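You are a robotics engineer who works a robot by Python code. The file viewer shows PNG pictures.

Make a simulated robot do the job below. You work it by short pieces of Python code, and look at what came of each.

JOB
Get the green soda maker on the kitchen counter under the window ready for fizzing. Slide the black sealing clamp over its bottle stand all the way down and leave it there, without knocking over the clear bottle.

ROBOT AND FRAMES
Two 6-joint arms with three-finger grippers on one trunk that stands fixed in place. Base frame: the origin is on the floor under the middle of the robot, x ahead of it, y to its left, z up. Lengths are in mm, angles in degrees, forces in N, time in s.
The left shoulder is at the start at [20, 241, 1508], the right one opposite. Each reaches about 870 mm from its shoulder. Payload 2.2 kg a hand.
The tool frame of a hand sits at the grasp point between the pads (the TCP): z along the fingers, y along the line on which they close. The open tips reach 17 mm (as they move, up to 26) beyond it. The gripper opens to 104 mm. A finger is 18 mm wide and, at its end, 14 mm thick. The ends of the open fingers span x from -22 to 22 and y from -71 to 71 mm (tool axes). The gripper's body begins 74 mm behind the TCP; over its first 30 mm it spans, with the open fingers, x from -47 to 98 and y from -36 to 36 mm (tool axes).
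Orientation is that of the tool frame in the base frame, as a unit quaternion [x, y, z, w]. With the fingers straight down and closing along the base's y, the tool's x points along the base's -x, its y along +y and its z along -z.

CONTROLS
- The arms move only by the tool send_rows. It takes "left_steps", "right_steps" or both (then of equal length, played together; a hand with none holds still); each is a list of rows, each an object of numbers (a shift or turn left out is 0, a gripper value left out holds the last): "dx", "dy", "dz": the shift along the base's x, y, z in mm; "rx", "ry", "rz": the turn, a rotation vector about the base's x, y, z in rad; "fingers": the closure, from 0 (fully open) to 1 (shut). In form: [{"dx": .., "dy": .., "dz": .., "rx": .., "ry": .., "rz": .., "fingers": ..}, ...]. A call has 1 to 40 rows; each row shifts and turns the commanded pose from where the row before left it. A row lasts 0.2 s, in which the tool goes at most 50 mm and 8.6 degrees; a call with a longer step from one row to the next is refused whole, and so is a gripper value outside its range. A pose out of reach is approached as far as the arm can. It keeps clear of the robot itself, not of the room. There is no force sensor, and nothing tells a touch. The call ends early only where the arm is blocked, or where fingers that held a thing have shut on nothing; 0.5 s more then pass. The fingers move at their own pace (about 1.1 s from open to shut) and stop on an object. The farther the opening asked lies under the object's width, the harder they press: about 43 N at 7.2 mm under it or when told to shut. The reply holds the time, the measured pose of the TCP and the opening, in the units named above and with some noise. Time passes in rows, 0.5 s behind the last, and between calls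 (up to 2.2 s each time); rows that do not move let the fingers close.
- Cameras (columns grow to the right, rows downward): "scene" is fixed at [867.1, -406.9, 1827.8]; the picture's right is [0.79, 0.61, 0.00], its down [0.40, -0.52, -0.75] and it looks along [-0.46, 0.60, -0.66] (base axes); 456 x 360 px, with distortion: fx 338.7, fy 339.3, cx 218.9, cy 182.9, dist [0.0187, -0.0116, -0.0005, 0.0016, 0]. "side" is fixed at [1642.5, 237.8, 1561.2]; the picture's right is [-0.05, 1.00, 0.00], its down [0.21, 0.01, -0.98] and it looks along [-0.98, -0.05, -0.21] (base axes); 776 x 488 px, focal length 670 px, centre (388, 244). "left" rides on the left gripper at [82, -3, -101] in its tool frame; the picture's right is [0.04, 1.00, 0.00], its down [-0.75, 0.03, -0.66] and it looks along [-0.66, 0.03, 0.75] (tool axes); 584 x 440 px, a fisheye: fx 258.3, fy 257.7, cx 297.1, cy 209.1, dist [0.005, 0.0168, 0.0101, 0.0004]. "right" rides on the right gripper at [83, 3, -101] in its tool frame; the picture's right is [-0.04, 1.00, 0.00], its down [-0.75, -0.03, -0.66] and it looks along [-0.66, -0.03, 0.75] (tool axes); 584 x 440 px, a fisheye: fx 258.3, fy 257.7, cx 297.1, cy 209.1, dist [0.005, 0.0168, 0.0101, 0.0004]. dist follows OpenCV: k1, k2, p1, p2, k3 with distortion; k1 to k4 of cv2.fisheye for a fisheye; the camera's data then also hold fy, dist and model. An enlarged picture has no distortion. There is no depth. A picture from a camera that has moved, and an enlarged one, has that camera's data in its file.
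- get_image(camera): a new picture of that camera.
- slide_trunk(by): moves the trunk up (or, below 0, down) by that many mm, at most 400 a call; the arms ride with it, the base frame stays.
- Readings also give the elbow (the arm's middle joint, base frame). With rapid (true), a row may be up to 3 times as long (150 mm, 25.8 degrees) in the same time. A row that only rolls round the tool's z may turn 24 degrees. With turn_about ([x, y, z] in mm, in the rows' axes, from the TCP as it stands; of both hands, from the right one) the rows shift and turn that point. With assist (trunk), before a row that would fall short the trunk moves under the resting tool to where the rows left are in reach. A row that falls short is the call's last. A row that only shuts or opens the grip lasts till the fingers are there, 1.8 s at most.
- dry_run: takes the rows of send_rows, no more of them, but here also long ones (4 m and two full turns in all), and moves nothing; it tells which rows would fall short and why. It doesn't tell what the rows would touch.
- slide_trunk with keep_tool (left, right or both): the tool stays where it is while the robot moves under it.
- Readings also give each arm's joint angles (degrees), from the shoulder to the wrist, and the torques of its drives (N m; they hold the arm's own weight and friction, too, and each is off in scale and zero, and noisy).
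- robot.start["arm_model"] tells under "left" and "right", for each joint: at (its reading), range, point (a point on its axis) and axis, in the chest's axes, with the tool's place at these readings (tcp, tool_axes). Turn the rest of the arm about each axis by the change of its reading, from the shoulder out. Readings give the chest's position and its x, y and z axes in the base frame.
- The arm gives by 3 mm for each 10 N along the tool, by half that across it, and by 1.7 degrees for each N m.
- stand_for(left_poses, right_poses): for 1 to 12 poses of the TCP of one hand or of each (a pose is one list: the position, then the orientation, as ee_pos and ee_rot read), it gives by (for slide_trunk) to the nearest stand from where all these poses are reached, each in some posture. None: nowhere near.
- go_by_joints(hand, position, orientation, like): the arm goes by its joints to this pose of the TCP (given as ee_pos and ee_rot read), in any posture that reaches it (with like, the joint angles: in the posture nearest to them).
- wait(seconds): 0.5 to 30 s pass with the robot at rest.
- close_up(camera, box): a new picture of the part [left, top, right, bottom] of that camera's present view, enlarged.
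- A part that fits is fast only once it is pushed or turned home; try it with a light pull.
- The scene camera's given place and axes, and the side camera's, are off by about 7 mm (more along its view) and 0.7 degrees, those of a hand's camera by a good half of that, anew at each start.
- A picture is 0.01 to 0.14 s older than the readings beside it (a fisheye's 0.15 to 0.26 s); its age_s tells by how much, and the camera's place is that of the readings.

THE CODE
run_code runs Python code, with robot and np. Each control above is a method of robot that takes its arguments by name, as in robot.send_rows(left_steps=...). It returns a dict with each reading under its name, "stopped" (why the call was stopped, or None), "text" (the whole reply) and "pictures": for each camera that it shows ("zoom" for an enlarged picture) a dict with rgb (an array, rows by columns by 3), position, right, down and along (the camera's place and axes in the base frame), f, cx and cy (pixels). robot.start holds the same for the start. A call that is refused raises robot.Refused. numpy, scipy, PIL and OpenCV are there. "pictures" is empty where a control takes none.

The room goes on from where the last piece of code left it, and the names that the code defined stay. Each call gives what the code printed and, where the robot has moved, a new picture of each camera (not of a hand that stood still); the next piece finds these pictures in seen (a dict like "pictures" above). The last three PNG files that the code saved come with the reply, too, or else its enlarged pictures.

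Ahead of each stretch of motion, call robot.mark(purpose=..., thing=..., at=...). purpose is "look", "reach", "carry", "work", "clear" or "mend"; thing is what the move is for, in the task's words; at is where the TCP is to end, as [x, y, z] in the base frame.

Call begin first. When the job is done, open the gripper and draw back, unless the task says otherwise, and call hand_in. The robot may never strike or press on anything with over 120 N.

Request:
begin()

```text
The code runs in /workdir/runs/start0.
clock: 0.0
left_ee_pos: [345.3, 526.0, 1483.9]
left_ee_rot: [0.0, 1.0, 0.001, 0.001]
left_grip_width: 104.0
left_joint angles: [8.1, 116.5, 0.0, 100.0, 117.4, -93.5, 9.0]
left_joint torques: [8.68, 16.18, -0.65, -2.77, -0.17, 0.09, 0.02]
left_elbow: [29.5, 547.2, 1666.8]
right_ee_pos: [515.4, -240.7, 1116.7]
right_ee_rot: [-0.001, 1.0, -0.001, 0.0]
right_grip_width: 103.9
right_joint angles: [29.4, 0.0, 0.0, 85.6, 0.0, -114.9, 0.0]
right_joint torques: [17.31, -0.48, -0.3, 7.89, 0.13, -0.03, -0.03]
right_elbow: [214.2, -240.8, 1220.4]
trunk travel left (down, up): [-700.0, 42.0]
chest position: [0.5, -0.2, 1508.2]
chest axes: [[1.0, 0.0, -0.0008], [0.0, 1.0, -0.0002], [0.0008, 0.0002, 1.0]]
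at 0 s; pictures: scene, right, left, side
```

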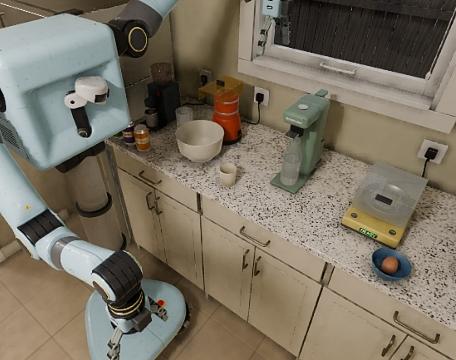

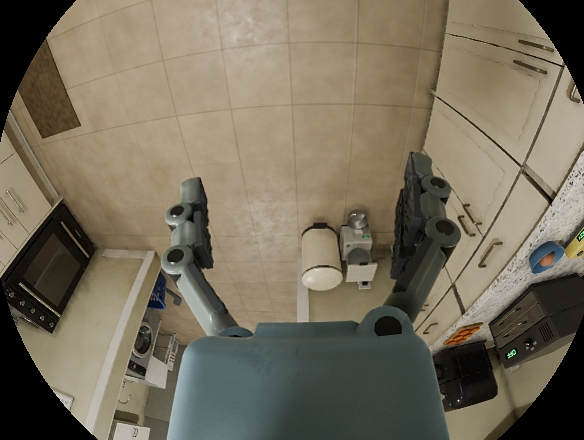

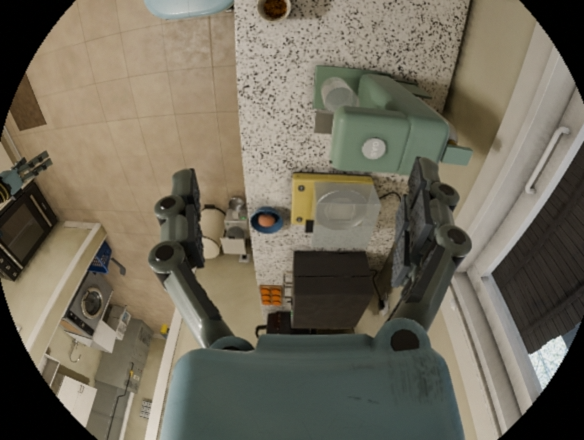

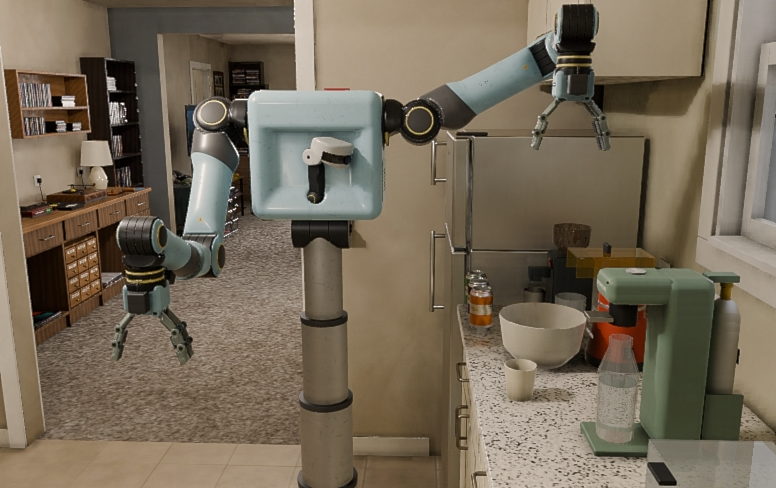

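```python
print(robot.start.keys())
from PIL import Image
def sv(r,name):
    p=r['pictures']['zoom']; Image.fromarray(p['rgb']).save(name); return p
a=sv(robot.close_up(camera='side',box=[570,250,690,370]),'a.png')
b=sv(robot.close_up(camera='scene',box=[260,80,345,200]),'b.png')
c=sv(robot.close_up(camera='left',box=[290,50,420,190]),'c.png')
for p in (a,b,c): print({k:(v if k!='rgb' else v.shape) for k,v in p.items()})
print(robot.start['arm_model'])
```

```text
dict_keys(['stopped', 'text', 'clock', 'left_ee_pos', 'left_ee_rot', 'left_grip_width', 'left_joint angles', 'left_joint torques', 'left_elbow', 'right_ee_pos', 'right_ee_rot', 'right_grip_width', 'right_joint angles', 'right_joint torques', 'right_elbow', 'trunk travel left (down, up)', 'chest position', 'chest axes', 'pictures', 'arm_model'])
{'position': array([1642.5,  237.8, 1561.2]), 'right': array([-0.0479,  0.9989,  0.    ]), 'down': array([ 0.2126,  0.0102, -0.9771]), 'along': array([-0.976 , -0.0468, -0.2128]), 'f': 2726.2, 'cx': -596.1, 'cy': -24.4, 'age_s': 0.028, 'rgb': (488, 776, 3)}
{'position': array([ 867.1, -406.9, 1827.8]), 'right': array([0.7889, 0.6146, 0.    ]), 'down': array([ 0.4033, -0.5177, -0.7545]), 'along': array([-0.4637,  0.5952, -0.6563]), 'f': 1019.7, 'cx': -22.7, 'cy': 308.2, 'age_s': 0.029, 'rgb': (360, 456, 3)}
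{'position': array([ 264.4,  522.8, 1583.1]), 'right': array([-4.070e-02,  9.992e-01, -7.000e-04]), 'down': array([0.7536, 0.0312, 0.6566]), 'along': array([ 0.6561,  0.0261, -0.7542]), 'f': 840.2, 'cx': 55.9, 'cy': 646.3, 'age_s': 0.163, 'rgb': (584, 584, 3)}
{'left': {'at': [8.11, 116.51, 0.0, 100.03, 117.41, -93.54, 8.96], 'range': [[-66.0, 170.0], [-23.0, 147.0], [0.0, 0.0], [2.0, 144.0], [-164.0, 164.0], [-115.0, 115.0], [-172.0, 172.0]], 'point': [[19.5, 169.9, 0.3], [19.5, 240.9, 0.3], [13.0, 333.0, 45.8], [28.0, 548.0, 156.3], [131.3, 559.0, 176.6], [343.6, 525.4, 190.0], [343.7, 525.5, 135.0]], 'axis': [[0.0, -1.0, -0.0002], [0.99, 0.0, 0.1414], [0.0, 0.0, 0.0], [0.1265, 0.4464, -0.8858], [-0.9858, 0.1559, -0.0623], [-0.1561, -0.9877, -0.0004], [-0.0007, -0.0003, 1.0]], 'slides': [False, False, False, False, False, False, False], 'tcp': [343.8, 525.5, -22.2], 'tool_axes': [[-1.0, 0.0004, -0.0007], [0.0004, 1.0, 0.0003], [0.0007, 0.0003, -1.0]]}, 'right': {'at': [29.36, 0.0, 0.0, 85.6, 0.0, -114.93, 0.0], 'range': [[-66.0, 170.0], [-23.0, 147.0], [0.0, 0.0], [2.0, 144.0], [-164.0, 164.0], [-115.0, 115.0], [-172.0, 172.0]], 'point': [[19.5, -170.5, 0.2], [19.5, -241.5, 0.2], [70.0, -241.5, -89.5], [214.4, -241.4, -283.9], [319.1, -241.4, -268.7], [514.4, -241.4, -177.8], [514.5, -241.4, -232.8]], 'axis': [[0.0, -1.0, -0.0002], [-0.8714, 0.0001, -0.4905], [0.0, 0.0, 0.0], [0.0, -1.0, -0.0002], [0.9065, -0.0001, 0.4222], [0.0, -1.0, -0.0001], [0.0008, 0.0001, -1.0]], 'slides': [False, False, False, False, False, False, False], 'tcp': [514.6, -241.4, -389.9], 'tool_axes': [[-1.0, 0.0, -0.0008], [0.0, 1.0, 0.0001], [0.0008, 0.0001, -1.0]]}}
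at 0 s; pictures: a.png, b.png, c.png
```

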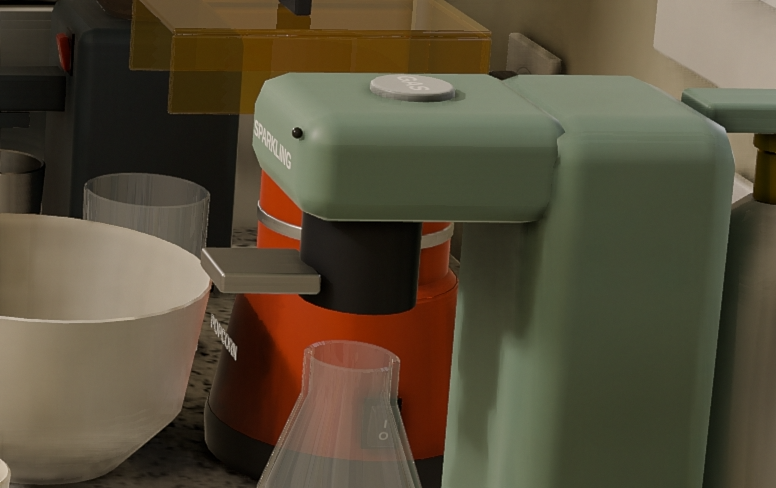

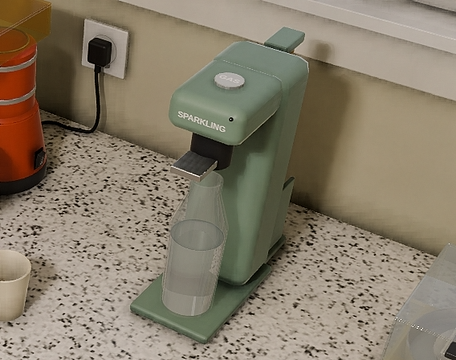

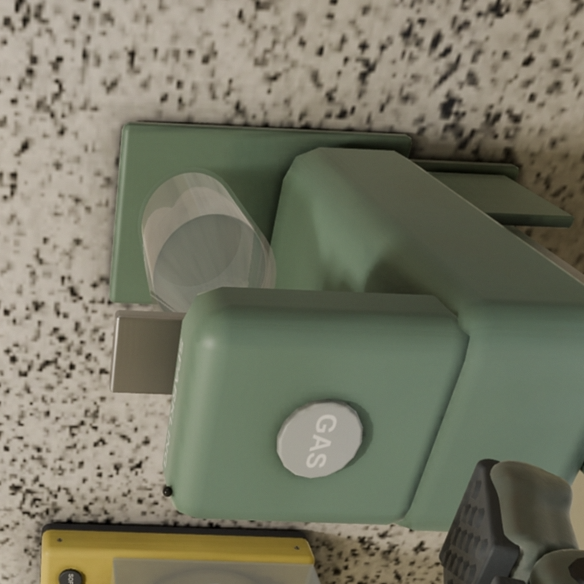

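```python
a=sv(robot.close_up(camera='side',box=[575,280,665,350]),'a.png')
b=sv(robot.close_up(camera='scene',box=[275,100,320,150]),'b.png')
c=sv(robot.close_up(camera='left',box=[300,70,380,150]),'c.png')
for p in (a,b,c): print({k:(v if k!='rgb' else v.shape) for k,v in p.items()})
```

```text
{'position': array([1642.5,  237.8, 1561.2]), 'right': array([-0.0479,  0.9989,  0.    ]), 'down': array([ 0.2126,  0.0102, -0.9771]), 'along': array([-0.976 , -0.0468, -0.2128]), 'f': 4673.5, 'cx': -1229.4, 'cy': -251.0, 'age_s': 0.028, 'rgb': (488, 776, 3)}
{'position': array([ 867.1, -406.9, 1827.8]), 'right': array([0.7889, 0.6146, 0.    ]), 'down': array([ 0.4033, -0.5177, -0.7545]), 'along': array([-0.4637,  0.5952, -0.6563]), 'f': 2446.5, 'cx': -337.9, 'cy': 595.9, 'age_s': 0.029, 'rgb': (360, 456, 3)}
{'position': array([ 264.4,  522.8, 1583.1]), 'right': array([-4.070e-02,  9.992e-01, -7.000e-04]), 'down': array([0.7536, 0.0312, 0.6566]), 'along': array([ 0.6561,  0.0261, -0.7542]), 'f': 1511.4, 'cx': 4.6, 'cy': 936.4, 'age_s': 0.163, 'rgb': (584, 584, 3)}
at 0 s; pictures: a.png, b.png, c.png
```

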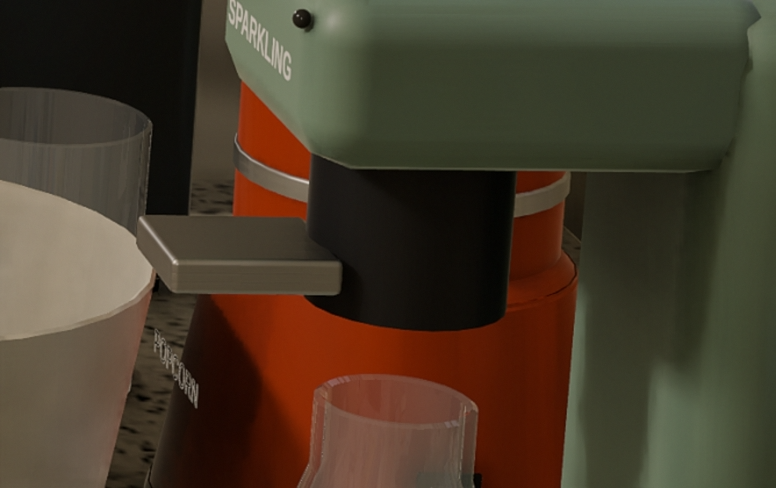

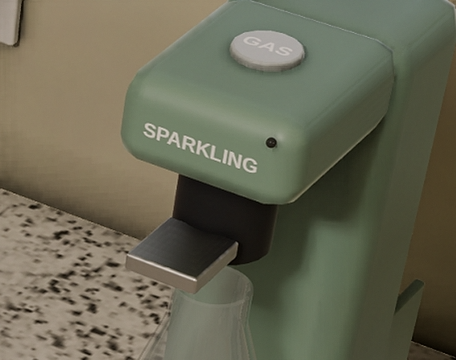

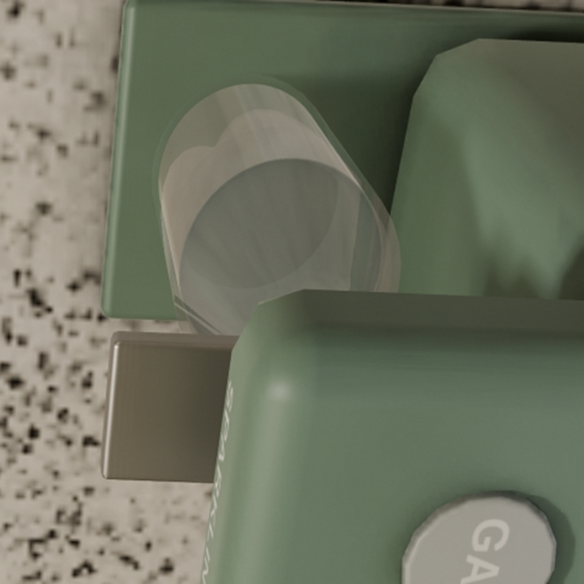

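```python
def ray(p,u,v):
    d=p['along']+p['right']*(u-p['cx'])/p['f']+p['down']*(v-p['cy'])/p['f']
    return np.array(p['position'],float),d/np.linalg.norm(d)
def tri(*obs):
    A=np.zeros((3,3));B=np.zeros(3);R=[ray(*o) for o in obs]
    for o,d in R:
        M=np.eye(3)-np.outer(d,d);A+=M;B+=M@o
    x=np.linalg.solve(A,B)
    return x.round(1),[round(float(np.linalg.norm(np.cross(x-o,d))),1) for o,d in R]
def proj(p,x):
    d=np.array(x,float)-p['position'];z=d@p['along']
    return (p['cx']+p['f']*(d@p['right'])/z,p['cy']+p['f']*(d@p['down'])/z)
def onz(p,u,v,z,ax=2):
    o,d=ray(p,u,v);return (o+d*(z-o[ax])/d[ax]).round(1)
print('front -x top',tri((a,139,217),(b,127,254),(c,116,338)))
print('front +x top',tri((a,175,263),(b,195,280),(c,104,476)))
print('root +x top',tri((a,340,263),(b,237,242)))
print('led',tri((a,302,18),(b,271,143)))
print('clamp bottom near',tri((a,410,330),(b,264,254)))
for pair in [((a,139,217),(c,116,338)),((a,175,263),(c,104,476)),((b,127,254),(c,116,338)),((b,195,280),(c,104,476)),((a,139,217),(b,127,254)),((a,175,263),(b,195,280))]: print(tri(*pair))
print('gas',tri((b,267,48),(c,480,565)))
```

```text
front -x top (array([ 412.3,  554. , 1160.6]), [6.3, 6.9, 5.2])
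front +x top (array([ 451.3,  554. , 1160.9]), [5.9, 6.7, 5.3])
root +x top (array([ 455.4,  590.4, 1164.1]), [5.2, 5.2])
led (array([ 471.1,  571.6, 1234.8]), [5.1, 5.1])
clamp bottom near (array([ 463.4,  607.9, 1149.8]), [4.0, 4.0])
(array([ 409.4,  555.3, 1166.1]), [3.5, 3.5])
(array([ 448.7,  555.4, 1166.2]), [3.4, 3.4])
(array([ 413.6,  558.7, 1151.2]), [2.2, 2.2])
(array([ 453. ,  558.1, 1152.5]), [3.0, 3.0])
(array([ 417.4,  547.3, 1163.8]), [5.1, 5.1])
(array([ 455. ,  547.9, 1163.5]), [5.0, 5.0])
gas (array([ 433.4,  645.1, 1237.5]), [4.4, 4.4])
at 0 s; pictures: none, as the robot has not moved
```

```python
from scipy.spatial.transform import Rotation as Rot
print('tab edges from hand cam',onz(c,116,338,1160),onz(c,104,476,1160),onz(c,236,341,1160),onz(c,214,481,1160))
print('base edges',onz(c,130,3,930),onz(c,106,314,930),onz(c,580,14,930))
print('side plane x=432: clamp L/R',onz(a,308,220,432,0),onz(a,513,220,432,0),'clamp bottom',onz(a,304,298,432,0),onz(a,506,312,432,0),'mouth',onz(a,314,397,432,0),onz(a,478,407,432,0))
print('tab x=452',onz(a,175,263,452,0),onz(a,175,292,452,0),onz(a,340,263,452,0))
print('head x=477',onz(a,360,168,477,0),onz(a,312,150,472,0))
d=sv(robot.close_up(camera='side',box=[440,220,776,488]),'d.png')
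def path(p0,q0,p1,q1,n,f=None,via=None):
    p0=np.array(p0,float);p1=np.array(p1,float)
    rv=(Rot.from_quat(q1)*Rot.from_quat(q0).inv()).as_rotvec()
    t=np.linspace(0,1,n+1);s=t*t*(3-2*t)
    v=(p0+p1)/2 if via is None else np.array(via,float)
    P=[(1-k)**2*p0+2*k*(1-k)*v+k*k*p1 for k in s]
    rows=[]
    for i in range(n):
        dp=P[i+1]-P[i];dr=rv*(s[i+1]-s[i])
        r=dict(dx=float(dp[0]),dy=float(dp[1]),dz=float(dp[2]),rx=float(dr[0]),ry=float(dr[1]),rz=float(dr[2]))
        if f is not None: r['fingers']=f
        rows.append(r)
    return rows
Q=Rot.from_matrix(np.array([[-1,0,0],[0,0,1],[0,1,0]]).T).as_quat();print(Q)
rows=path(robot.start['left_ee_pos'],robot.start['left_ee_rot'],[432,490,1157],Q,18,f=0.77,via=[410,450,1230])
print(robot.dry_run(left_steps=rows)['text'])
```

```text
tab edges from hand cam [ 412.4  559.3 1160. ] [ 452.3  559.3 1160. ] [ 411.8  592.5 1160. ] [ 452.5  591.7 1160. ]
base edges [369.9 573.3 930. ] [483. 574. 930.] [366.6 741.9 930. ]
side plane x=432: clamp L/R [ 432.   590.6 1172.9] [ 432.   644.4 1173.7] clamp bottom [ 432.   591.1 1151. ] [ 432.   644.6 1148. ] mouth [ 432.   595.7 1123.1] [ 432.   639.3 1121. ]
tab x=452 [ 452.   551.1 1166.9] [ 452.   551.6 1158.9] [ 452.   593.9 1167.6]
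head x=477 [ 477.   589.7 1201.5] [ 472.   578.7 1204.6]
[0.         0.70710678 0.70710678 0.        ]
left hand would fall short: row 8, 9, 10, 11, 12, 13, 14, 15, 16 (row 8: joint 2 at its end (1 is at the shoulder); short by 7.0 mm and 2.0 degrees; another posture of the arm reaches the last pose; with assist the robot looks for a place from which the rows are in reach)
at 0 s; pictures: scene, side, d.png
```

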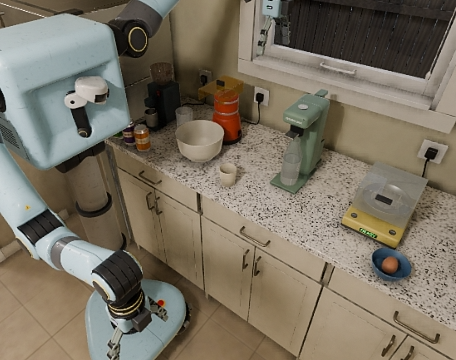

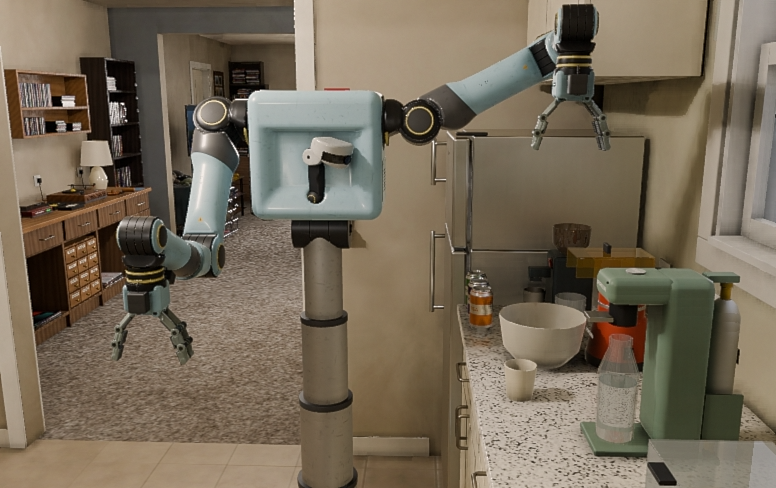

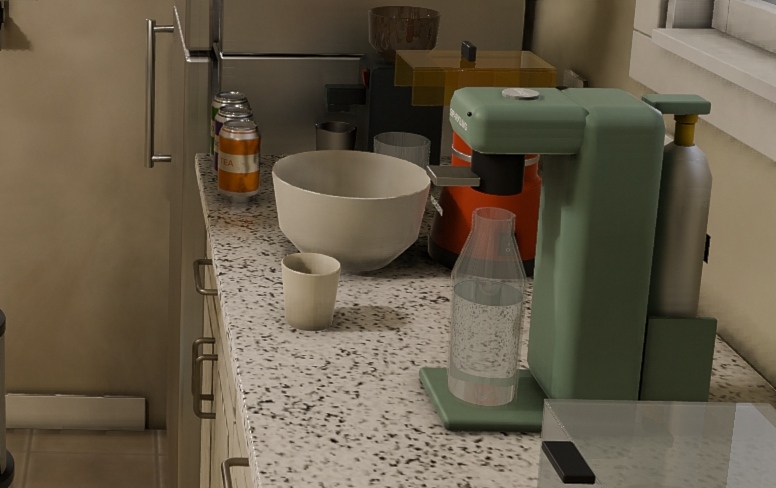

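```python
from scipy.optimize import least_squares
M=robot.start['arm_model']['left'];CH=np.array(robot.start['chest position'])
def fk(q,ch=CH):
    R=np.eye(3);t=np.zeros(3);pts=[]
    for i in range(7):
        p=np.array(M['point'][i]);ax=np.array(M['axis'][i]);pts.append(R@p+t+ch)
        if np.linalg.norm(ax)<.5: continue
        Ri=Rot.from_rotvec(ax/np.linalg.norm(ax)*np.radians(q[i]-M['at'][i])).as_matrix()
        t=t+R@(p-Ri@p);R=R@Ri
    return R@np.array(M['tcp'])+t+ch,R@np.array(M['tool_axes']).T,np.array(pts)
idx=[0,1,3,4,5,6]
def ik(p,quat,q0,ch=CH):
    Rt=Rot.from_quat(quat)
    def f(x):
        q=np.zeros(7);q[idx]=x;P,R,_=fk(q,ch)
        return np.r_[P-p,300*(Rot.from_matrix(R)*Rt.inv()).as_rotvec()]
    s=least_squares(f,np.array(q0,float)[idx]);q=np.zeros(7);q[idx]=s.x
    return q,np.linalg.norm(s.fun)
def follow(rows,p,quat,q,show=True,ch=CH):
    p=np.array(p,float);R=Rot.from_quat(quat);out=[]
    for r in rows:
        p=p+[r.get(k,0) for k in('dx','dy','dz')];R=Rot.from_rotvec([r.get(k,0) for k in('rx','ry','rz')])*R
        q,e=ik(p,R.as_quat(),q,ch);out.append(q)
        if show: print(p.round(),q.round(),round(e,1),'elbow',fk(q,ch)[2][3].round(),'wrist',fk(q,ch)[2][5].round())
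    return np.array(out)
S=robot.start
follow(rows,S['left_ee_pos'],S['left_ee_rot'],S['left_joint angles']);
for tilt in (0,10,20,30):
  for yaw in (0,-15,-30):
    Qt=(Rot.from_euler('z',yaw,degrees=True)*Rot.from_euler('x',-tilt,degrees=True)*Rot.from_quat(Q)).as_quat()
    print(tilt,yaw,[ (ik(np.array(p),Qt,[10,10,0,80,90,-80,0])[0].round()) for p in ([432,495,1157],[432,550,1120])])
```

```text
[ 346.  525. 1479.] [  8. 116.   0. 101. 116. -93.  10.] 0.0 elbow [  30.  548. 1663.] wrist [ 346.  521. 1692.]
[ 350.  521. 1467.] [  6. 116.   0. 103. 114. -91.  12.] 0.0 elbow [  34.  548. 1664.] wrist [ 349.  509. 1679.]
[ 355.  515. 1447.] [  3. 117.   0. 107. 111. -87.  15.] 0.0 elbow [  41.  545. 1668.] wrist [ 354.  490. 1658.]
[ 361.  509. 1423.] [ -1. 120.   0. 111. 107. -82.  20.] 0.0 elbow [  54.  538. 1679.] wrist [ 361.  466. 1631.]
[ 368.  501. 1395.] [ -8. 125.   0. 114. 103. -76.  26.] 0.0 elbow [  78.  523. 1697.] wrist [ 368.  439. 1597.]
[ 376.  494. 1364.] [-17. 132.   0. 117.  98. -69.  35.] 0.0 elbow [ 114.  498. 1718.] wrist [ 376.  410. 1559.]
[ 384.  488. 1334.] [-26. 140.   0. 119.  94. -62.  45.] 0.0 elbow [ 163.  461. 1731.] wrist [ 384.  381. 1517.]
[ 392.  483. 1304.] [-36. 149.   0. 119.  89. -59.  56.] 0.0 elbow [ 216.  418. 1729.] wrist [ 391.  353. 1472.]
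[ 399.  479. 1275.] [-45. 157.   0. 117.  86. -58.  67.] 0.0 elbow [ 265.  374. 1710.] wrist [ 399.  329. 1425.]
[ 406.  477. 1249.] [-54. 164.   0. 114.  85. -60.  75.] 0.0 elbow [ 304.  336. 1679.] wrist [ 406.  308. 1379.]
[ 412.  476. 1226.] [-62. 169.   0. 109.  85. -64.  80.] 0.0 elbow [ 331.  307. 1641.] wrist [ 412.  293. 1333.]
[ 418.  477. 1207.] [-69. 172.   0. 104.  85. -69.  82.] 0.0 elbow [ 348.  289. 1602.] wrist [ 418.  282. 1291.]
[ 422.  479. 1191.] [-75. 174.   0.  98.  86. -74.  84.] 0.0 elbow [ 358.  278. 1565.] wrist [ 422.  276. 1253.]
[ 426.  482. 1178.] [-81. 175.   0.  93.  86. -79.  84.] 0.0 elbow [ 362.  272. 1532.] wrist [ 426.  274. 1220.]
[ 429.  485. 1169.] [-86. 175.   0.  88.  86. -83.  84.] 0.0 elbow [ 363.  270. 1505.] wrist [ 428.  274. 1193.]
[ 430.  487. 1162.] [-89. 175.   0.  84.  85. -86.  83.] 0.0 elbow [ 362.  270. 1485.] wrist [ 430.  276. 1174.]
[ 432.  489. 1158.] [-91. 175.   0.  82.  85. -88.  83.] 0.0 elbow [ 361.  270. 1472.] wrist [ 432.  277. 1161.]
[ 432.  490. 1157.] [-92. 175.   0.  81.  85. -89.  83.] 0.0 elbow [ 361.  271. 1467.] wrist [ 432.  278. 1157.]
0 0 [array([ 11.,   6.,   0.,  81., -84., -89.,  -2.]), array([ 12.,  12.,   0.,  70., -79., -86.,   7.])]
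0 -15 [array([  1.,   8.,   0.,  92., -81., -75.,  -3.]), array([  2.,  14.,   0.,  82., -77., -73.,   5.])]
0 -30 [array([ -7.,  13.,   0., 100., -76., -62.,  -3.]), array([ -6.,  20.,   0.,  90., -74., -60.,   7.])]
10 0 [array([ 11.,   7.,   0.,  87., -73., -91.,  -8.]), array([ 11.,  13.,   0.,  78., -67., -87.,  -0.])]
10 -15 [array([  2.,   9.,   0.,  98., -68., -78., -12.]), array([  2.,  16.,   0.,  89., -63., -75.,  -4.])]
10 -30 [array([ -7.,  15.,   0., 106., -60., -66., -14.]), array([ -7.,  22.,   0.,  97., -57., -63.,  -4.])]
20 0 [array([ 11.,   9.,   0.,  93., -62., -95., -13.]), array([ 11.,  16.,   0.,  84., -54., -90.,  -6.])]
20 -15 [array([  3.,  12.,   0., 103., -55., -84., -19.]), array([-85., 160.,   0.,  94.,  56., -71.,  88.])]
20 -30 [array([-78., 162.,   0., 111.,  42., -79.,  93.]), array([-84., 154.,   0., 102.,  34., -77.,  91.])]
30 0 [array([  13.,   12.,    0.,   97.,  -49., -101.,  -16.]), array([ 12.,  19.,   0.,  89., -41., -95.,  -9.])]
30 -15 [array([  5.,  16.,   0., 106., -42., -91., -23.]), array([-79., 156.,   0.,  98.,  54., -62.,  85.])]
30 -30 [array([-72., 157.,   0., 113.,  39., -69.,  88.]), array([-78., 149.,   0., 105.,  32., -67.,  86.])]
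at 0 s; pictures: none, as the robot has not moved
```

```python
q0=np.array(S['left_joint angles']);PRE=np.array([432,495,1157.])
q1,_=ik(PRE,Q,[11,6,0,81,-84,-89,-2])
for s in np.linspace(0,1,13):
    P,R,pts=fk(q0+(q1-q0)*s);print(round(s,2),P.round(),'z',R[:,2].round(2),'x',R[:,0].round(2),'elbow',pts[3].round(),'wrist',pts[5].round())
for via in ([430,480,1300],[480,500,1330],[430,520,1350]):
    print(via)
    rows=path(S['left_ee_pos'],S['left_ee_rot'],PRE,Q,16,f=0.77,via=via)
    follow(rows,S['left_ee_pos'],S['left_ee_rot'],q0)
```

```text
0.0 [ 345.  525. 1486.] z [ 0.  0. -1.] x [-1. -0. -0.] elbow [  29.  548. 1664.] wrist [ 344.  525. 1698.]
0.08 [ 364.  580. 1445.] z [ 0.06  0.13 -0.99] x [-1.   -0.01 -0.07] elbow [  35.  568. 1614.] wrist [ 350.  553. 1655.]
0.17 [ 381.  627. 1403.] z [ 0.11  0.25 -0.96] x [-0.99 -0.02 -0.12] elbow [  43.  581. 1560.] wrist [ 358.  574. 1607.]
0.25 [ 395.  665. 1360.] z [ 0.14  0.37 -0.92] x [-0.99 -0.03 -0.16] elbow [  51.  584. 1506.] wrist [ 366.  586. 1555.]
0.33 [ 404.  693. 1318.] z [ 0.14  0.49 -0.86] x [-0.98 -0.04 -0.18] elbow [  60.  578. 1452.] wrist [ 374.  589. 1500.]
0.42 [ 410.  710. 1277.] z [ 0.13  0.6  -0.79] x [-0.98 -0.05 -0.2 ] elbow [  69.  564. 1399.] wrist [ 383.  583. 1444.]
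0.5 [ 414.  715. 1239.] z [ 0.1   0.7  -0.71] x [-0.98 -0.06 -0.2 ] elbow [  77.  541. 1350.] wrist [ 392.  566. 1389.]
0.58 [ 415.  708. 1206.] z [ 0.06  0.79 -0.61] x [-0.98 -0.06 -0.18] elbow [  86.  511. 1305.] wrist [ 401.  540. 1335.]
0.67 [ 416.  688. 1179.] z [ 0.03  0.86 -0.51] x [-0.99 -0.06 -0.16] elbow [  94.  473. 1265.] wrist [ 410.  505. 1286.]
0.75 [ 417.  656. 1159.] z [-0.    0.92 -0.39] x [-0.99 -0.05 -0.13] elbow [ 101.  430. 1232.] wrist [ 417.  460. 1242.]
0.83 [ 420.  612. 1149.] z [-0.02  0.96 -0.26] x [-1.   -0.04 -0.09] elbow [ 107.  381. 1206.] wrist [ 424.  408. 1205.]
0.92 [ 425.  558. 1148.] z [-0.02  0.99 -0.13] x [-1.   -0.02 -0.04] elbow [ 111.  329. 1188.] wrist [ 429.  348. 1176.]
1.0 [ 432.  495. 1157.] z [-0.  1.  0.] x [-1.  0. -0.] elbow [ 115.  275. 1179.] wrist [ 432.  283. 1157.]
[430, 480, 1300]
[ 347.  525. 1480.] [  7. 117.   0. 101. 116. -92.  10.] 0.0 elbow [  31.  547. 1665.] wrist [ 347.  521. 1692.]
[ 352.  522. 1468.] [  5. 118.   0. 103. 114. -90.  11.] 0.0 elbow [  36.  544. 1671.] wrist [ 352.  507. 1680.]
[ 360.  518. 1450.] [  1. 120.   0. 106. 111. -85.  15.] 0.0 elbow [  46.  537. 1682.] wrist [ 360.  487. 1660.]
[ 370.  513. 1427.] [ -4. 124.   0. 109. 108. -80.  20.] 0.0 elbow [  64.  525. 1699.] wrist [ 369.  461. 1633.]
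[ 380.  508. 1401.] [-11. 130.   0. 113. 103. -73.  27.] 0.0 elbow [  94.  504. 1718.] wrist [ 380.  432. 1599.]
[ 391.  503. 1372.] [-20. 137.   0. 115.  98. -67.  36.] 0.0 elbow [ 136.  474. 1735.] wrist [ 390.  402. 1558.]
[ 401.  499. 1341.] [-30. 146.   0. 116.  92. -62.  47.] 0.0 elbow [ 187.  435. 1739.] wrist [ 400.  372. 1511.]
[ 409.  495. 1310.] [-40. 154.   0. 115.  88. -61.  59.] 0.0 elbow [ 240.  392. 1726.] wrist [ 409.  345. 1460.]
[ 417.  493. 1280.] [-50. 161.   0. 113.  85. -63.  69.] 0.0 elbow [ 287.  353. 1695.] wrist [ 416.  322. 1407.]
[ 422.  492. 1252.] [-59. 166.   0. 108.  84. -67.  76.] 0.0 elbow [ 322.  322. 1654.] wrist [ 422.  305. 1353.]
[ 427.  491. 1226.] [-68. 170.   0. 103.  84. -72.  80.] 0.0 elbow [ 344.  300. 1608.] wrist [ 426.  293. 1301.]
[ 429.  492. 1203.] [-76. 172.   0.  97.  84. -77.  82.] 0.0 elbow [ 357.  287. 1564.] wrist [ 429.  286. 1254.]
[ 431.  493. 1184.] [-82. 173.   0.  91.  84. -82.  83.] 0.0 elbow [ 362.  280. 1525.] wrist [ 431.  283. 1214.]
[ 432.  494. 1169.] [-87. 174.   0.  86.  85. -86.  83.] 0.0 elbow [ 362.  276. 1494.] wrist [ 432.  282. 1184.]
[ 432.  495. 1160.] [-91. 174.   0.  82.  84. -88.  83.] 0.0 elbow [ 361.  275. 1474.] wrist [ 432.  283. 1164.]
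[ 432.  495. 1157.] [-92. 174.   0.  81.  84. -89.  82.] 0.0 elbow [ 360.  275. 1467.] wrist [ 432.  283. 1157.]
[480, 500, 1330]
[ 348.  525. 1480.] [  7. 117.   0. 101. 117. -92.   9.] 0.0 elbow [  32.  546. 1667.] wrist [ 348.  521. 1693.]
[ 357.  524. 1471.] [  4. 119.   0. 102. 116. -89.  10.] 0.0 elbow [  39.  540. 1679.] wrist [ 356.  509. 1682.]
[ 369.  521. 1455.] [ -1. 123.   0. 104. 114. -83.  13.] 0.0 elbow [  54.  528. 1695.] wrist [ 368.  490. 1665.]
[ 383.  518. 1435.] [ -7. 128.   0. 106. 111. -77.  17.] 0.0 elbow [  76.  511. 1714.] wrist [ 383.  466. 1641.]
[ 398.  515. 1411.] [-14. 134.   0. 108. 107. -71.  23.] 0.0 elbow [ 108.  488. 1732.] wrist [ 398.  439. 1610.]
[ 412.  512. 1385.] [-22. 141.   0. 109. 102. -65.  31.] 0.0 elbow [ 148.  459. 1742.] wrist [ 412.  410. 1571.]
[ 425.  508. 1356.] [-31. 148.   0. 110.  97. -62.  42.] 0.0 elbow [ 195.  425. 1742.] wrist [ 424.  382. 1526.]
[ 434.  505. 1325.] [-40. 155.   0. 110.  91. -61.  53.] 0.0 elbow [ 242.  388. 1727.] wrist [ 434.  355. 1475.]
[ 441.  503. 1295.] [-49. 161.   0. 108.  87. -63.  63.] 0.0 elbow [ 285.  354. 1698.] wrist [ 441.  332. 1421.]
[ 444.  500. 1265.] [-58. 166.   0. 104.  85. -67.  71.] 0.0 elbow [ 319.  326. 1658.] wrist [ 444.  314. 1366.]
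[ 444.  498. 1236.] [-67. 169.   0. 100.  84. -72.  76.] 0.0 elbow [ 342.  305. 1613.] wrist [ 444.  300. 1312.]
[ 443.  497. 1211.] [-75. 172.   0.  95.  84. -77.  79.] 0.0 elbow [ 356.  291. 1568.] wrist [ 442.  291. 1262.]
[ 439.  496. 1189.] [-82. 173.   0.  90.  84. -82.  81.] 0.0 elbow [ 361.  282. 1528.] wrist [ 439.  286. 1219.]
[ 436.  495. 1172.] [-87. 174.   0.  85.  84. -86.  82.] 0.0 elbow [ 362.  278. 1496.] wrist [ 436.  284. 1186.]
[ 433.  495. 1161.] [-91. 174.   0.  82.  84. -88.  82.] 0.0 elbow [ 361.  275. 1475.] wrist [ 433.  283. 1165.]
[ 432.  495. 1157.] [-92. 174.   0.  81.  84. -89.  82.] 0.0 elbow [ 360.  275. 1467.] wrist [ 432.  283. 1157.]
[430, 520, 1350]
[ 347.  526. 1481.] [  7. 117.   0. 101. 116. -92.   9.] 0.0 elbow [  31.  547. 1666.] wrist [ 347.  522. 1693.]
[ 352.  525. 1472.] [  5. 118.   0. 102. 115. -90.  11.] 0.0 elbow [  36.  543. 1673.] wrist [ 352.  511. 1684.]
[ 360.  525. 1459.] [  2. 120.   0. 104. 112. -86.  13.] 0.0 elbow [  45.  536. 1684.] wrist [ 360.  494. 1669.]
[ 370.  524. 1441.] [ -3. 124.   0. 107. 108. -81.  17.] 0.0 elbow [  60.  526. 1698.] wrist [ 369.  472. 1646.]
[ 380.  522. 1419.] [ -9. 128.   0. 110. 103. -76.  23.] 0.0 elbow [  84.  509. 1715.] wrist [ 380.  446. 1617.]
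[ 391.  520. 1393.] [-17. 134.   0. 113.  98. -71.  31.] 0.0 elbow [ 118.  486. 1730.] wrist [ 390.  419. 1580.]
[ 401.  518. 1365.] [-25. 141.   0. 114.  92. -67.  42.] 0.0 elbow [ 163.  455. 1737.] wrist [ 400.  391. 1535.]
[ 409.  515. 1335.] [-35. 149.   0. 114.  87. -65.  53.] 0.0 elbow [ 214.  419. 1731.] wrist [ 409.  365. 1485.]
[ 417.  512. 1304.] [-45. 156.   0. 113.  83. -66.  64.] 0.0 elbow [ 264.  380. 1707.] wrist [ 416.  342. 1431.]
[ 422.  509. 1273.] [-55. 162.   0. 109.  81. -69.  73.] 0.0 elbow [ 306.  346. 1670.] wrist [ 422.  322. 1374.]
[ 427.  506. 1243.] [-65. 167.   0. 104.  81. -73.  78.] 0.0 elbow [ 335.  318. 1624.] wrist [ 426.  307. 1319.]
[ 429.  502. 1216.] [-73. 170.   0.  98.  82. -78.  81.] 0.0 elbow [ 353.  299. 1576.] wrist [ 429.  297. 1267.]
[ 431.  499. 1192.] [-81. 172.   0.  92.  83. -82.  83.] 0.0 elbow [ 361.  287. 1533.] wrist [ 431.  289. 1223.]
[ 432.  497. 1173.] [-87. 174.   0.  86.  84. -86.  83.] 0.0 elbow [ 362.  280. 1498.] wrist [ 432.  285. 1188.]
[ 432.  496. 1161.] [-90. 174.   0.  82.  84. -88.  83.] 0.0 elbow [ 361.  276. 1475.] wrist [ 432.  283. 1165.]
[ 432.  495. 1157.] [-92. 174.   0.  81.  84. -89.  82.] 0.0 elbow [ 360.  275. 1467.] wrist [ 432.  283. 1157.]
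at 0 s; pictures: none, as the robot has not moved
```

```python
from scipy.optimize import minimize
HP=np.array([[x,y,z] for x in(-22,22) for y in(-75,0,75) for z in(20,-30)]+[[x,y,z] for x in(-50,25,105) for y in(-45,45) for z in(-74,-140)],float)
BOX=[([370,550,900],[495,830,1255]),([-400,380,800],[1500,950,1030]),([-400,600,900],[150,950,1250]),([-2000,800,900],[2000,1000,2500])]
def clr(P,R):
    W=P+HP@R.T
    return min(np.linalg.norm(np.maximum(0,np.maximum(np.array(lo)-W,W-np.array(hi))),axis=1).min() for lo,hi in BOX)
RQ=Rot.from_quat(Q)
def ev(x,show=False):
    qm=np.zeros(7);qm[idx]=x
    F=[fk(q0+(qm-q0)*s) for s in np.linspace(0,1,11)]
    P=np.array([f[0] for f in F]+[PRE]);Rs=[Rot.from_matrix(f[1]) for f in F]+[RQ]
    L=np.linalg.norm(np.diff(P,axis=0),axis=1).sum();A=sum((Rs[i+1]*Rs[i].inv()).magnitude() for i in range(len(Rs)-1))
    C=[clr(f[0],f[1]) for f in F]
    if show:
        for f,cc in zip(F,C): print(f[0].round(),f[1][:,2].round(2),'elbow',f[2][3].round(),'wrist',f[2][5].round(),round(cc))
        print(L,np.degrees(A),qm.round(1))
    return L+150*A+sum(max(0,90-cc)**2 for cc in C)*0.5+max(0,qm[1]-60)**2+max(0,qm[3]-135)**2+max(0,abs(qm[5])-108)**2
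for x0 in ([20,50,120,30,-100,0],[30,20,115,-20,-100,0]):
    r=minimize(ev,x0,method='BFGS',options=dict(maxiter=60,eps=1e-3));ev(r.x,True)
```

```text
[ 345.  525. 1486.] [ 0.  0. -1.] elbow [  29.  548. 1664.] wrist [ 344.  525. 1698.] 200
[ 345.  535. 1468.] [ 0.01  0.01 -1.  ] elbow [  28.  561. 1636.] wrist [ 342.  532. 1680.] 190
[ 349.  541. 1450.] [ 0.03  0.03 -1.  ] elbow [  30.  571. 1606.] wrist [ 342.  535. 1662.] 176
[ 354.  545. 1432.] [ 0.06  0.04 -1.  ] elbow [  35.  578. 1577.] wrist [ 343.  535. 1644.] 159
[ 362.  546. 1416.] [ 0.08  0.06 -0.99] elbow [  41.  582. 1547.] wrist [ 345.  533. 1627.] 142
[ 372.  544. 1401.] [ 0.11  0.08 -0.99] elbow [  49.  584. 1517.] wrist [ 348.  528. 1612.] 126
[ 383.  540. 1388.] [ 0.15  0.09 -0.98] elbow [  60.  582. 1488.] wrist [ 352.  521. 1597.] 111
[ 396.  533. 1377.] [ 0.18  0.1  -0.98] elbow [  72.  578. 1460.] wrist [ 357.  511. 1585.] 100
[ 410.  524. 1369.] [ 0.22  0.12 -0.97] elbow [  86.  570. 1433.] wrist [ 362.  499. 1574.] 92
[ 424.  513. 1363.] [ 0.27  0.13 -0.96] elbow [ 101.  560. 1408.] wrist [ 367.  485. 1565.] 89
[ 438.  500. 1359.] [ 0.31  0.14 -0.94] elbow [ 118.  547. 1385.] wrist [ 373.  470. 1558.] 90
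389.8084035919716 104.20056181023489 [  27.    63.2    0.   111.2   59.8 -110.2   13.5]
[ 345.  525. 1486.] [ 0.  0. -1.] elbow [  29.  548. 1664.] wrist [ 344.  525. 1698.] 200
[ 345.  535. 1468.] [ 0.01  0.01 -1.  ] elbow [  28.  561. 1636.] wrist [ 342.  532. 1680.] 190
[ 349.  541. 1450.] [ 0.03  0.03 -1.  ] elbow [  30.  571. 1606.] wrist [ 342.  535. 1662.] 176
[ 354.  545. 1432.] [ 0.06  0.04 -1.  ] elbow [  35.  578. 1577.] wrist [ 343.  535. 1644.] 159
[ 362.  546. 1416.] [ 0.08  0.06 -0.99] elbow [  41.  582. 1547.] wrist [ 345.  533. 1627.] 142
[ 372.  544. 1401.] [ 0.11  0.08 -0.99] elbow [  49.  584. 1517.] wrist [ 348.  528. 1612.] 126
[ 383.  540. 1388.] [ 0.15  0.09 -0.98] elbow [  60.  582. 1488.] wrist [ 352.  521. 1597.] 111
[ 396.  533. 1378.] [ 0.18  0.1  -0.98] elbow [  72.  578. 1460.] wrist [ 357.  511. 1585.] 100
[ 410.  524. 1369.] [ 0.22  0.12 -0.97] elbow [  86.  570. 1433.] wrist [ 362.  499. 1574.] 92
[ 424.  513. 1363.] [ 0.27  0.13 -0.96] elbow [ 101.  560. 1408.] wrist [ 367.  486. 1565.] 89
[ 438.  500. 1359.] [ 0.31  0.14 -0.94] elbow [ 118.  547. 1385.] wrist [ 373.  470. 1558.] 90
389.8094466754685 104.20080852765204 [  27.    63.2    0.   111.2   59.8 -110.2   13.5]
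at 0 s; pictures: none, as the robot has not moved
```

```python
HPc=np.array([[x,y,25] for x in(-22,22) for y in(-30,30)]+[[x,y,-35] for x in(-22,22) for y in(-58,58)]+[[x,y,z] for x in(-50,25,105) for y in(-45,45) for z in(-74,-140)],float)
def clr2(P,R):
    W=P+HPc@R.T
    return min(np.linalg.norm(np.maximum(0,np.maximum(np.array(lo)-W,W-np.array(hi))),axis=1).min() for lo,hi in BOX)
def legs(x,n1=8,ss=np.linspace(0,1,13)):
    qm=np.zeros(7);qm[idx]=x[:6];qv=np.zeros(7);qv[idx]=x[6:]
    return [q0+(qm-q0)*s for s in np.linspace(0,1,n1)],[(1-s)**2*qm+2*s*(1-s)*qv+s*s*q1 for s in ss]
def ev2(x,show=False):
    A1,A2=legs(x);qs=A1+A2[1:];F=[fk(q) for q in qs]
    P=np.array([f[0] for f in F]);Rs=Rot.from_matrix([f[1] for f in F])
    L=np.linalg.norm(np.diff(P,axis=0),axis=1).sum();A=(Rs[1:]*Rs[:-1].inv()).magnitude().sum()
    C=np.array([clr(f[0],f[1]) for f in F[:8]]+[clr2(f[0],f[1]) for f in F[8:]]);need=np.r_[[90]*8,np.linspace(80,30,12)]
    if show:
        for f,cc,q in zip(F,C,qs): print(f[0].round(),f[1][:,2].round(2),q.round(),'elbow',f[2][3].round(),round(cc))
        print(L,np.degrees(A))
    qs=np.array(qs)
    return L+150*A+0.5*(np.maximum(0,need-C)**2).sum()+max(0,x[1]-55)**2+(np.maximum(0,np.abs(qs[:,5])-108)**2).sum()
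x0=np.r_[r.x,(r.x+q1[idx])/2]
r2=minimize(ev2,x0,method='BFGS',options=dict(maxiter=50,eps=1e-3));ev2(r2.x,True)
```

```text
[ 345.  525. 1486.] [ 0.  0. -1.] [  8. 116.   0. 100. 117. -94.   9.] elbow [  29.  548. 1664.] 200
[ 349.  544. 1453.] [ 0.03  0.07 -1.  ] [ 11. 108.   0. 103. 106. -96.   8.] elbow [  30.  567. 1618.] 178
[ 360.  555. 1423.] [ 0.08  0.14 -0.99] [ 13.  99.   0. 105.  94. -98.   7.] elbow [  37.  579. 1570.] 150
[ 377.  559. 1399.] [ 0.14  0.2  -0.97] [  16.   91.    0.  108.   82. -100.    7.] elbow [  48.  584. 1522.] 121
[ 398.  555. 1381.] [ 0.22  0.26 -0.94] [  18.   82.    0.  110.   70. -102.    6.] elbow [  63.  581. 1475.] 99
[ 421.  545. 1370.] [ 0.3   0.32 -0.9 ] [  21.   74.    0.  113.   58. -105.    5.] elbow [  82.  570. 1430.] 90
[ 443.  531. 1368.] [ 0.39  0.36 -0.85] [  23.   65.    0.  116.   46. -107.    4.] elbow [ 104.  553. 1389.] 89
[ 463.  512. 1373.] [ 0.46  0.41 -0.79] [  25.   57.    0.  118.   35. -109.    3.] elbow [ 128.  528. 1352.] 96
[ 479.  502. 1361.] [ 0.51  0.49 -0.71] [  25.   47.    0.  120.   18. -109.   -6.] elbow [ 145.  493. 1310.] 82
[ 486.  495. 1352.] [ 0.51  0.57 -0.64] [  24.   39.    0.  120.    3. -108.  -13.] elbow [ 156.  456. 1276.] 77
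[ 485.  490. 1342.] [ 0.47  0.66 -0.59] [  23.   31.    0.  120.  -11. -108.  -19.] elbow [ 162.  419. 1250.] 72
[ 479.  486. 1329.] [ 0.41  0.73 -0.55] [  22.   25.    0.  119.  -24. -107.  -23.] elbow [ 164.  384. 1231.] 66
[ 470.  484. 1316.] [ 0.32  0.8  -0.51] [  21.   19.    0.  117.  -35. -105.  -26.] elbow [ 163.  353. 1216.] 62
[ 459.  481. 1301.] [ 0.23  0.85 -0.47] [  20.   14.    0.  114.  -46. -104.  -27.] elbow [ 160.  326. 1205.] 60
[ 450.  479. 1285.] [ 0.14  0.9  -0.41] [  18.   11.    0.  111.  -55. -102.  -27.] elbow [ 155.  303. 1198.] 54
[ 443.  477. 1267.] [ 0.06  0.94 -0.35] [  17.    8.    0.  106.  -63. -100.  -25.] elbow [ 149.  287. 1192.] 48
[ 439.  477. 1247.] [ 0.    0.96 -0.26] [ 16.   6.   0. 101. -70. -98. -21.] elbow [ 141.  275. 1188.] 43
[ 437.  479. 1223.] [-0.03  0.98 -0.17] [ 14.   5.   0.  95. -76. -95. -16.] elbow [ 133.  269. 1184.] 41
[ 435.  484. 1194.] [-0.03  1.   -0.08] [ 13.   5.   0.  88. -81. -92. -10.] elbow [ 124.  269. 1181.] 38
[ 432.  495. 1157.] [-0.  1.  0.] [ 11.   6.   0.  81. -84. -89.  -2.] elbow [ 115.  275. 1179.] 30
458.0905031093753 117.3744617020695
at 0 s; pictures: none, as the robot has not moved
```

```python
sd=S['pictures']['side'];sc=S['pictures']['scene']
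print('base corner',tri((sd,594,456),(sc,295,194)))
print('outlet plug',tri((sd,656,265),(sc,262,89)))
for z in (890,910):
    print('wall/counter',onz(sc,345,155,z),onz(sc,440,190,z),onz(sd,760,420,z),'front edge',onz(sd,480,450,z),onz(sc,300,243,z))
for y in (900,930,960,1000): print('cab corner',onz(sd,701,76,y,1), 'window frame edge',onz(sd,697,237,y-20,1),onz(sc,238,60,y-20,1))
print('frame corner',tri((sd,697,258),(sc,238,71)))
e=sv(robot.close_up(camera='scene',box=[100,0,300,140]),'d.png')
e2=sv(robot.close_up(camera='side',box=[480,0,776,200]),'e.png')
```

```text
base corner (array([497.3, 562.4, 911. ]), [3.6, 3.6])
outlet plug (array([ 194. ,  752.5, 1199.5]), [5.5, 5.5])
wall/counter [546.4 961.  890. ] [950.5 968.2 890. ] [288.5 967.4 890. ] front edge [442.5 360.  890. ] [625.9 365.1 890. ]
wall/counter [553.2 931.9 910. ] [948.7 938.9 910. ] [328.8 945.7 910. ] front edge [478.2 356.4 910. ] [631.  348.7 910. ]
cab corner [ -27.5  900.  1612.1] window frame edge [  89.   880.  1246.6] [ -23.   880.  1225.8]
cab corner [-103.1  930.  1614.4] window frame edge [  16.4  910.  1231.9] [ -43.7  910.  1211.8]
cab corner [-178.8  960.  1616.7] window frame edge [ -56.2  940.  1217.2] [ -64.5  940.  1197.7]
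cab corner [-279.6 1000.  1619.8] window frame edge [-152.9  980.  1197.6] [ -92.1  980.  1179. ]
frame corner (array([ -61.7,  943.4, 1152.4]), [9.7, 9.7])
at 0 s; pictures: d.png, e.png
```

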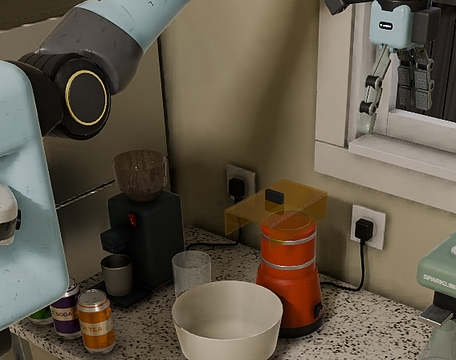

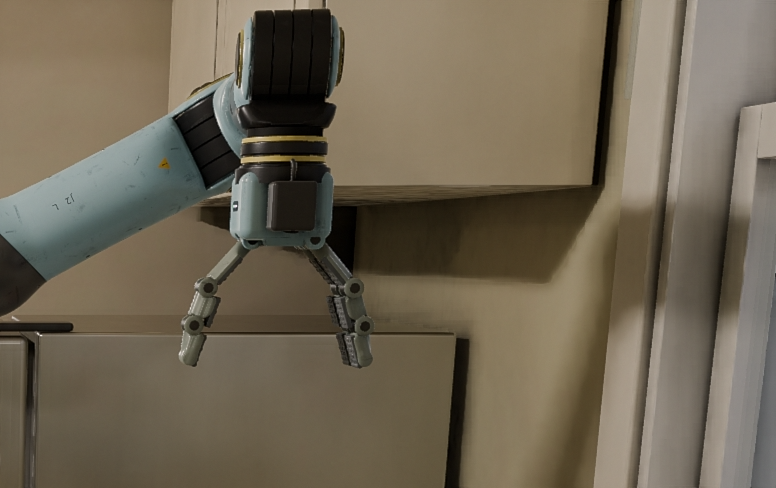

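```python
print('side cam check',onz(e2,190,366,345,0),onz(e2,356,367,360,0))
qm=np.zeros(7);qm[idx]=r2.x[:6];qv=np.zeros(7);qv[idx]=r2.x[6:]
Pm,Rm,_=fk(qm)
robot.mark(purpose='reach',thing='black sealing clamp',at=[432,495,1157])
o=robot.go_by_joints(hand='left',position=[float(v) for v in Pm],orientation=[float(v) for v in Rot.from_matrix(Rm).as_quat()],like=[float(v) for v in qm])
print(o['text'])
def rows_from(o,poses,f=None):
    p=np.array(o['left_ee_pos']);R=Rot.from_quat(o['left_ee_rot']);out=[]
    for P,Rn in poses:
        dp=P-p;dr=(Rn*R.inv()).as_rotvec();p=P;R=Rn
        r_=dict(zip(('dx','dy','dz','rx','ry','rz'),map(float,np.r_[dp,dr])))
        if f is not None:r_['fingers']=f
        out.append(r_)
    return out
t=np.linspace(0,1,19)[1:];ss=0.5*t+0.5*t*t*(3-2*t);ss=1-(1-ss)**1.15
poses=[(fk(q)[0],Rot.from_matrix(fk(q)[1])) for q in legs(r2.x,ss=ss)[1]]
rows=rows_from(o,poses,0.79)
print([ (round(np.linalg.norm([w['dx'],w['dy'],w['dz']])),round(np.degrees(np.linalg.norm([w['rx'],w['ry'],w['rz']])),1)) for w in rows])
dr=robot.dry_run(left_steps=rows);print(dr['text'])
if o['stopped'] is None and np.abs(np.array(o['left_joint angles'])-qm).max()<8 and 'would fall short:' not in dr['text']:
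    o=robot.send_rows(left_steps=rows);print(o['text'])
```

```text
side cam check [ 345.   457.4 1464.5] [ 360.   581.2 1465.3]
clock: 2.7
left_ee_pos: [463.3, 512.2, 1371.6]
left_ee_rot: [0.063, 0.943, 0.231, 0.231]
left_grip_width: 104.0
left_joint angles: [25.7, 56.7, 0.0, 118.3, 34.5, -109.3, 3.3]
left_joint torques: [13.02, 12.79, -1.01, 3.86, -0.89, 0.81, 0.0]
left_elbow: [129.2, 527.7, 1350.6]
right_ee_pos: [515.4, -240.8, 1116.9]
right_ee_rot: [-0.001, 1.0, -0.001, 0.0]
right_grip_width: 103.9
right_joint angles: [29.4, 0.0, 0.0, 85.6, 0.0, -114.9, 0.0]
right_joint torques: [17.8, 0.04, -0.39, 7.75, 0.17, 0.08, 0.0]
right_elbow: [213.3, -240.8, 1227.6]
trunk travel left (down, up): [-700.0, 42.0]
chest position: [0.5, -0.3, 1508.5]
chest axes: [[1.0, 0.0, -0.0008], [0.0, 1.0, -0.0002], [0.0008, 0.0002, 1.0]]
[(11, np.float64(3.9)), (11, np.float64(4.0)), (10, np.float64(4.2)), (8, np.float64(4.3)), (9, np.float64(4.7)), (12, np.float64(5.2)), (14, np.float64(5.6)), (16, np.float64(5.9)), (16, np.float64(5.9)), (16, np.float64(5.6)), (16, np.float64(5.2)), (16, np.float64(4.7)), (17, np.float64(4.2)), (17, np.float64(3.6)), (17, np.float64(3.0)), (16, np.float64(2.4)), (14, np.float64(1.8)), (10, np.float64(1.1))]
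every row is in reach
clock: 6.8
left_ee_pos: [430.9, 495.3, 1158.7]
left_ee_rot: [0.002, 0.707, 0.708, -0.001]
left_grip_width: 21.7
left_joint angles: [10.8, 5.6, 0.0, 81.0, -84.6, -89.1, -2.1]
left_joint torques: [13.55, 4.8, -0.84, 9.14, -1.84, 0.08, -0.02]
left_elbow: [112.4, 276.2, 1179.4]
right_ee_pos: [515.6, -241.0, 1116.9]
right_ee_rot: [-0.001, 1.0, -0.001, 0.0]
right_grip_width: 103.9
right_joint angles: [29.4, 0.0, 0.0, 85.6, 0.0, -114.9, 0.0]
right_joint torques: [17.19, -0.62, 0.37, 7.7, 0.15, -0.02, -0.03]
right_elbow: [213.3, -240.8, 1227.6]
left joints allow a turn about the tool's z of: [170.0, -170.0]
trunk travel left (down, up): [-700.0, 42.0]
chest position: [0.7, -0.4, 1508.5]
chest axes: [[1.0, 0.0, -0.0009], [0.0, 1.0, 0.0], [0.0009, 0.0, 1.0]]
at 7 s; pictures: scene, left, side
```

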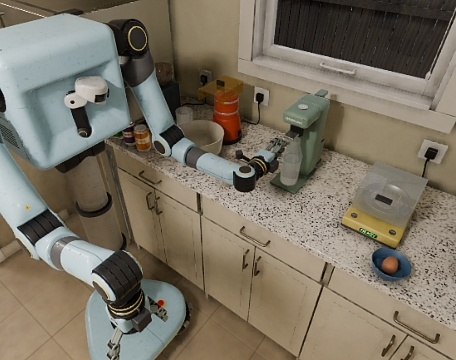

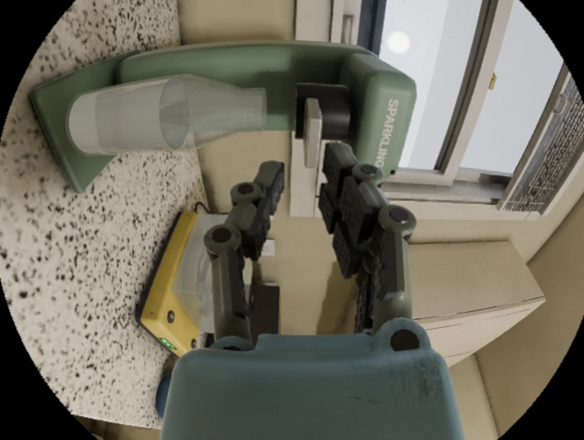

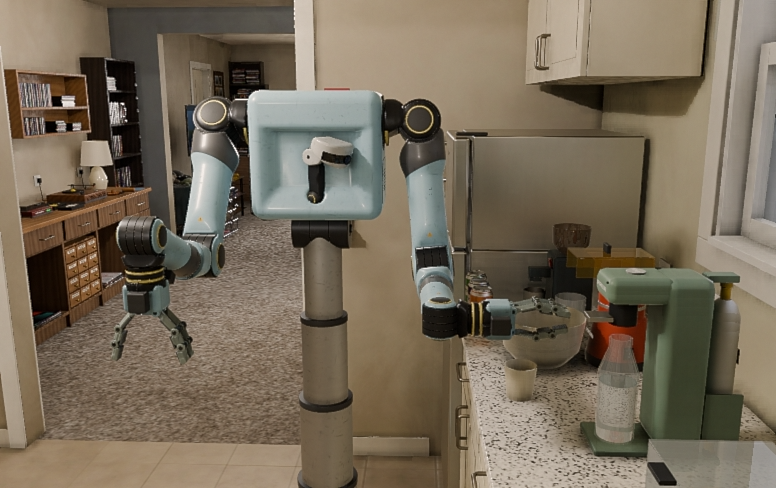

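```python
a2=sv(robot.close_up(camera='side',box=[530,275,660,360]),'a.png')
b2=sv(robot.close_up(camera='scene',box=[255,105,320,165]),'b.png')
c2=sv(robot.close_up(camera='left',box=[235,60,395,220]),'c.png')
for p in (a2,b2,c2): print({k:(v if k!='rgb' else v.shape) for k,v in p.items()})
```

```text
{'position': array([1642.5,  237.8, 1561.2]), 'right': array([-0.0479,  0.9989,  0.    ]), 'down': array([ 0.2126,  0.0102, -0.9771]), 'along': array([-0.976 , -0.0468, -0.2128]), 'f': 3848.8, 'cx': -800.4, 'cy': -178.0, 'age_s': 0.038, 'rgb': (488, 776, 3)}
{'position': array([ 867.1, -406.9, 1827.8]), 'right': array([0.7889, 0.6146, 0.    ]), 'down': array([ 0.4033, -0.5177, -0.7545]), 'along': array([-0.4637,  0.5952, -0.6563]), 'f': 2036.5, 'cx': -183.3, 'cy': 466.7, 'age_s': 0.039, 'rgb': (360, 456, 3)}
{'position': array([ 350.2,  393.3, 1153. ]), 'right': array([-0.035 , -0.0026,  0.9994]), 'down': array([ 0.7556, -0.6545,  0.0248]), 'along': array([0.654 , 0.756 , 0.0248]), 'f': 799.7, 'cx': 222.5, 'cy': 548.3, 'age_s': 0.174, 'rgb': (584, 584, 3)}
at 7 s; pictures: a.png, b.png, c.png
```

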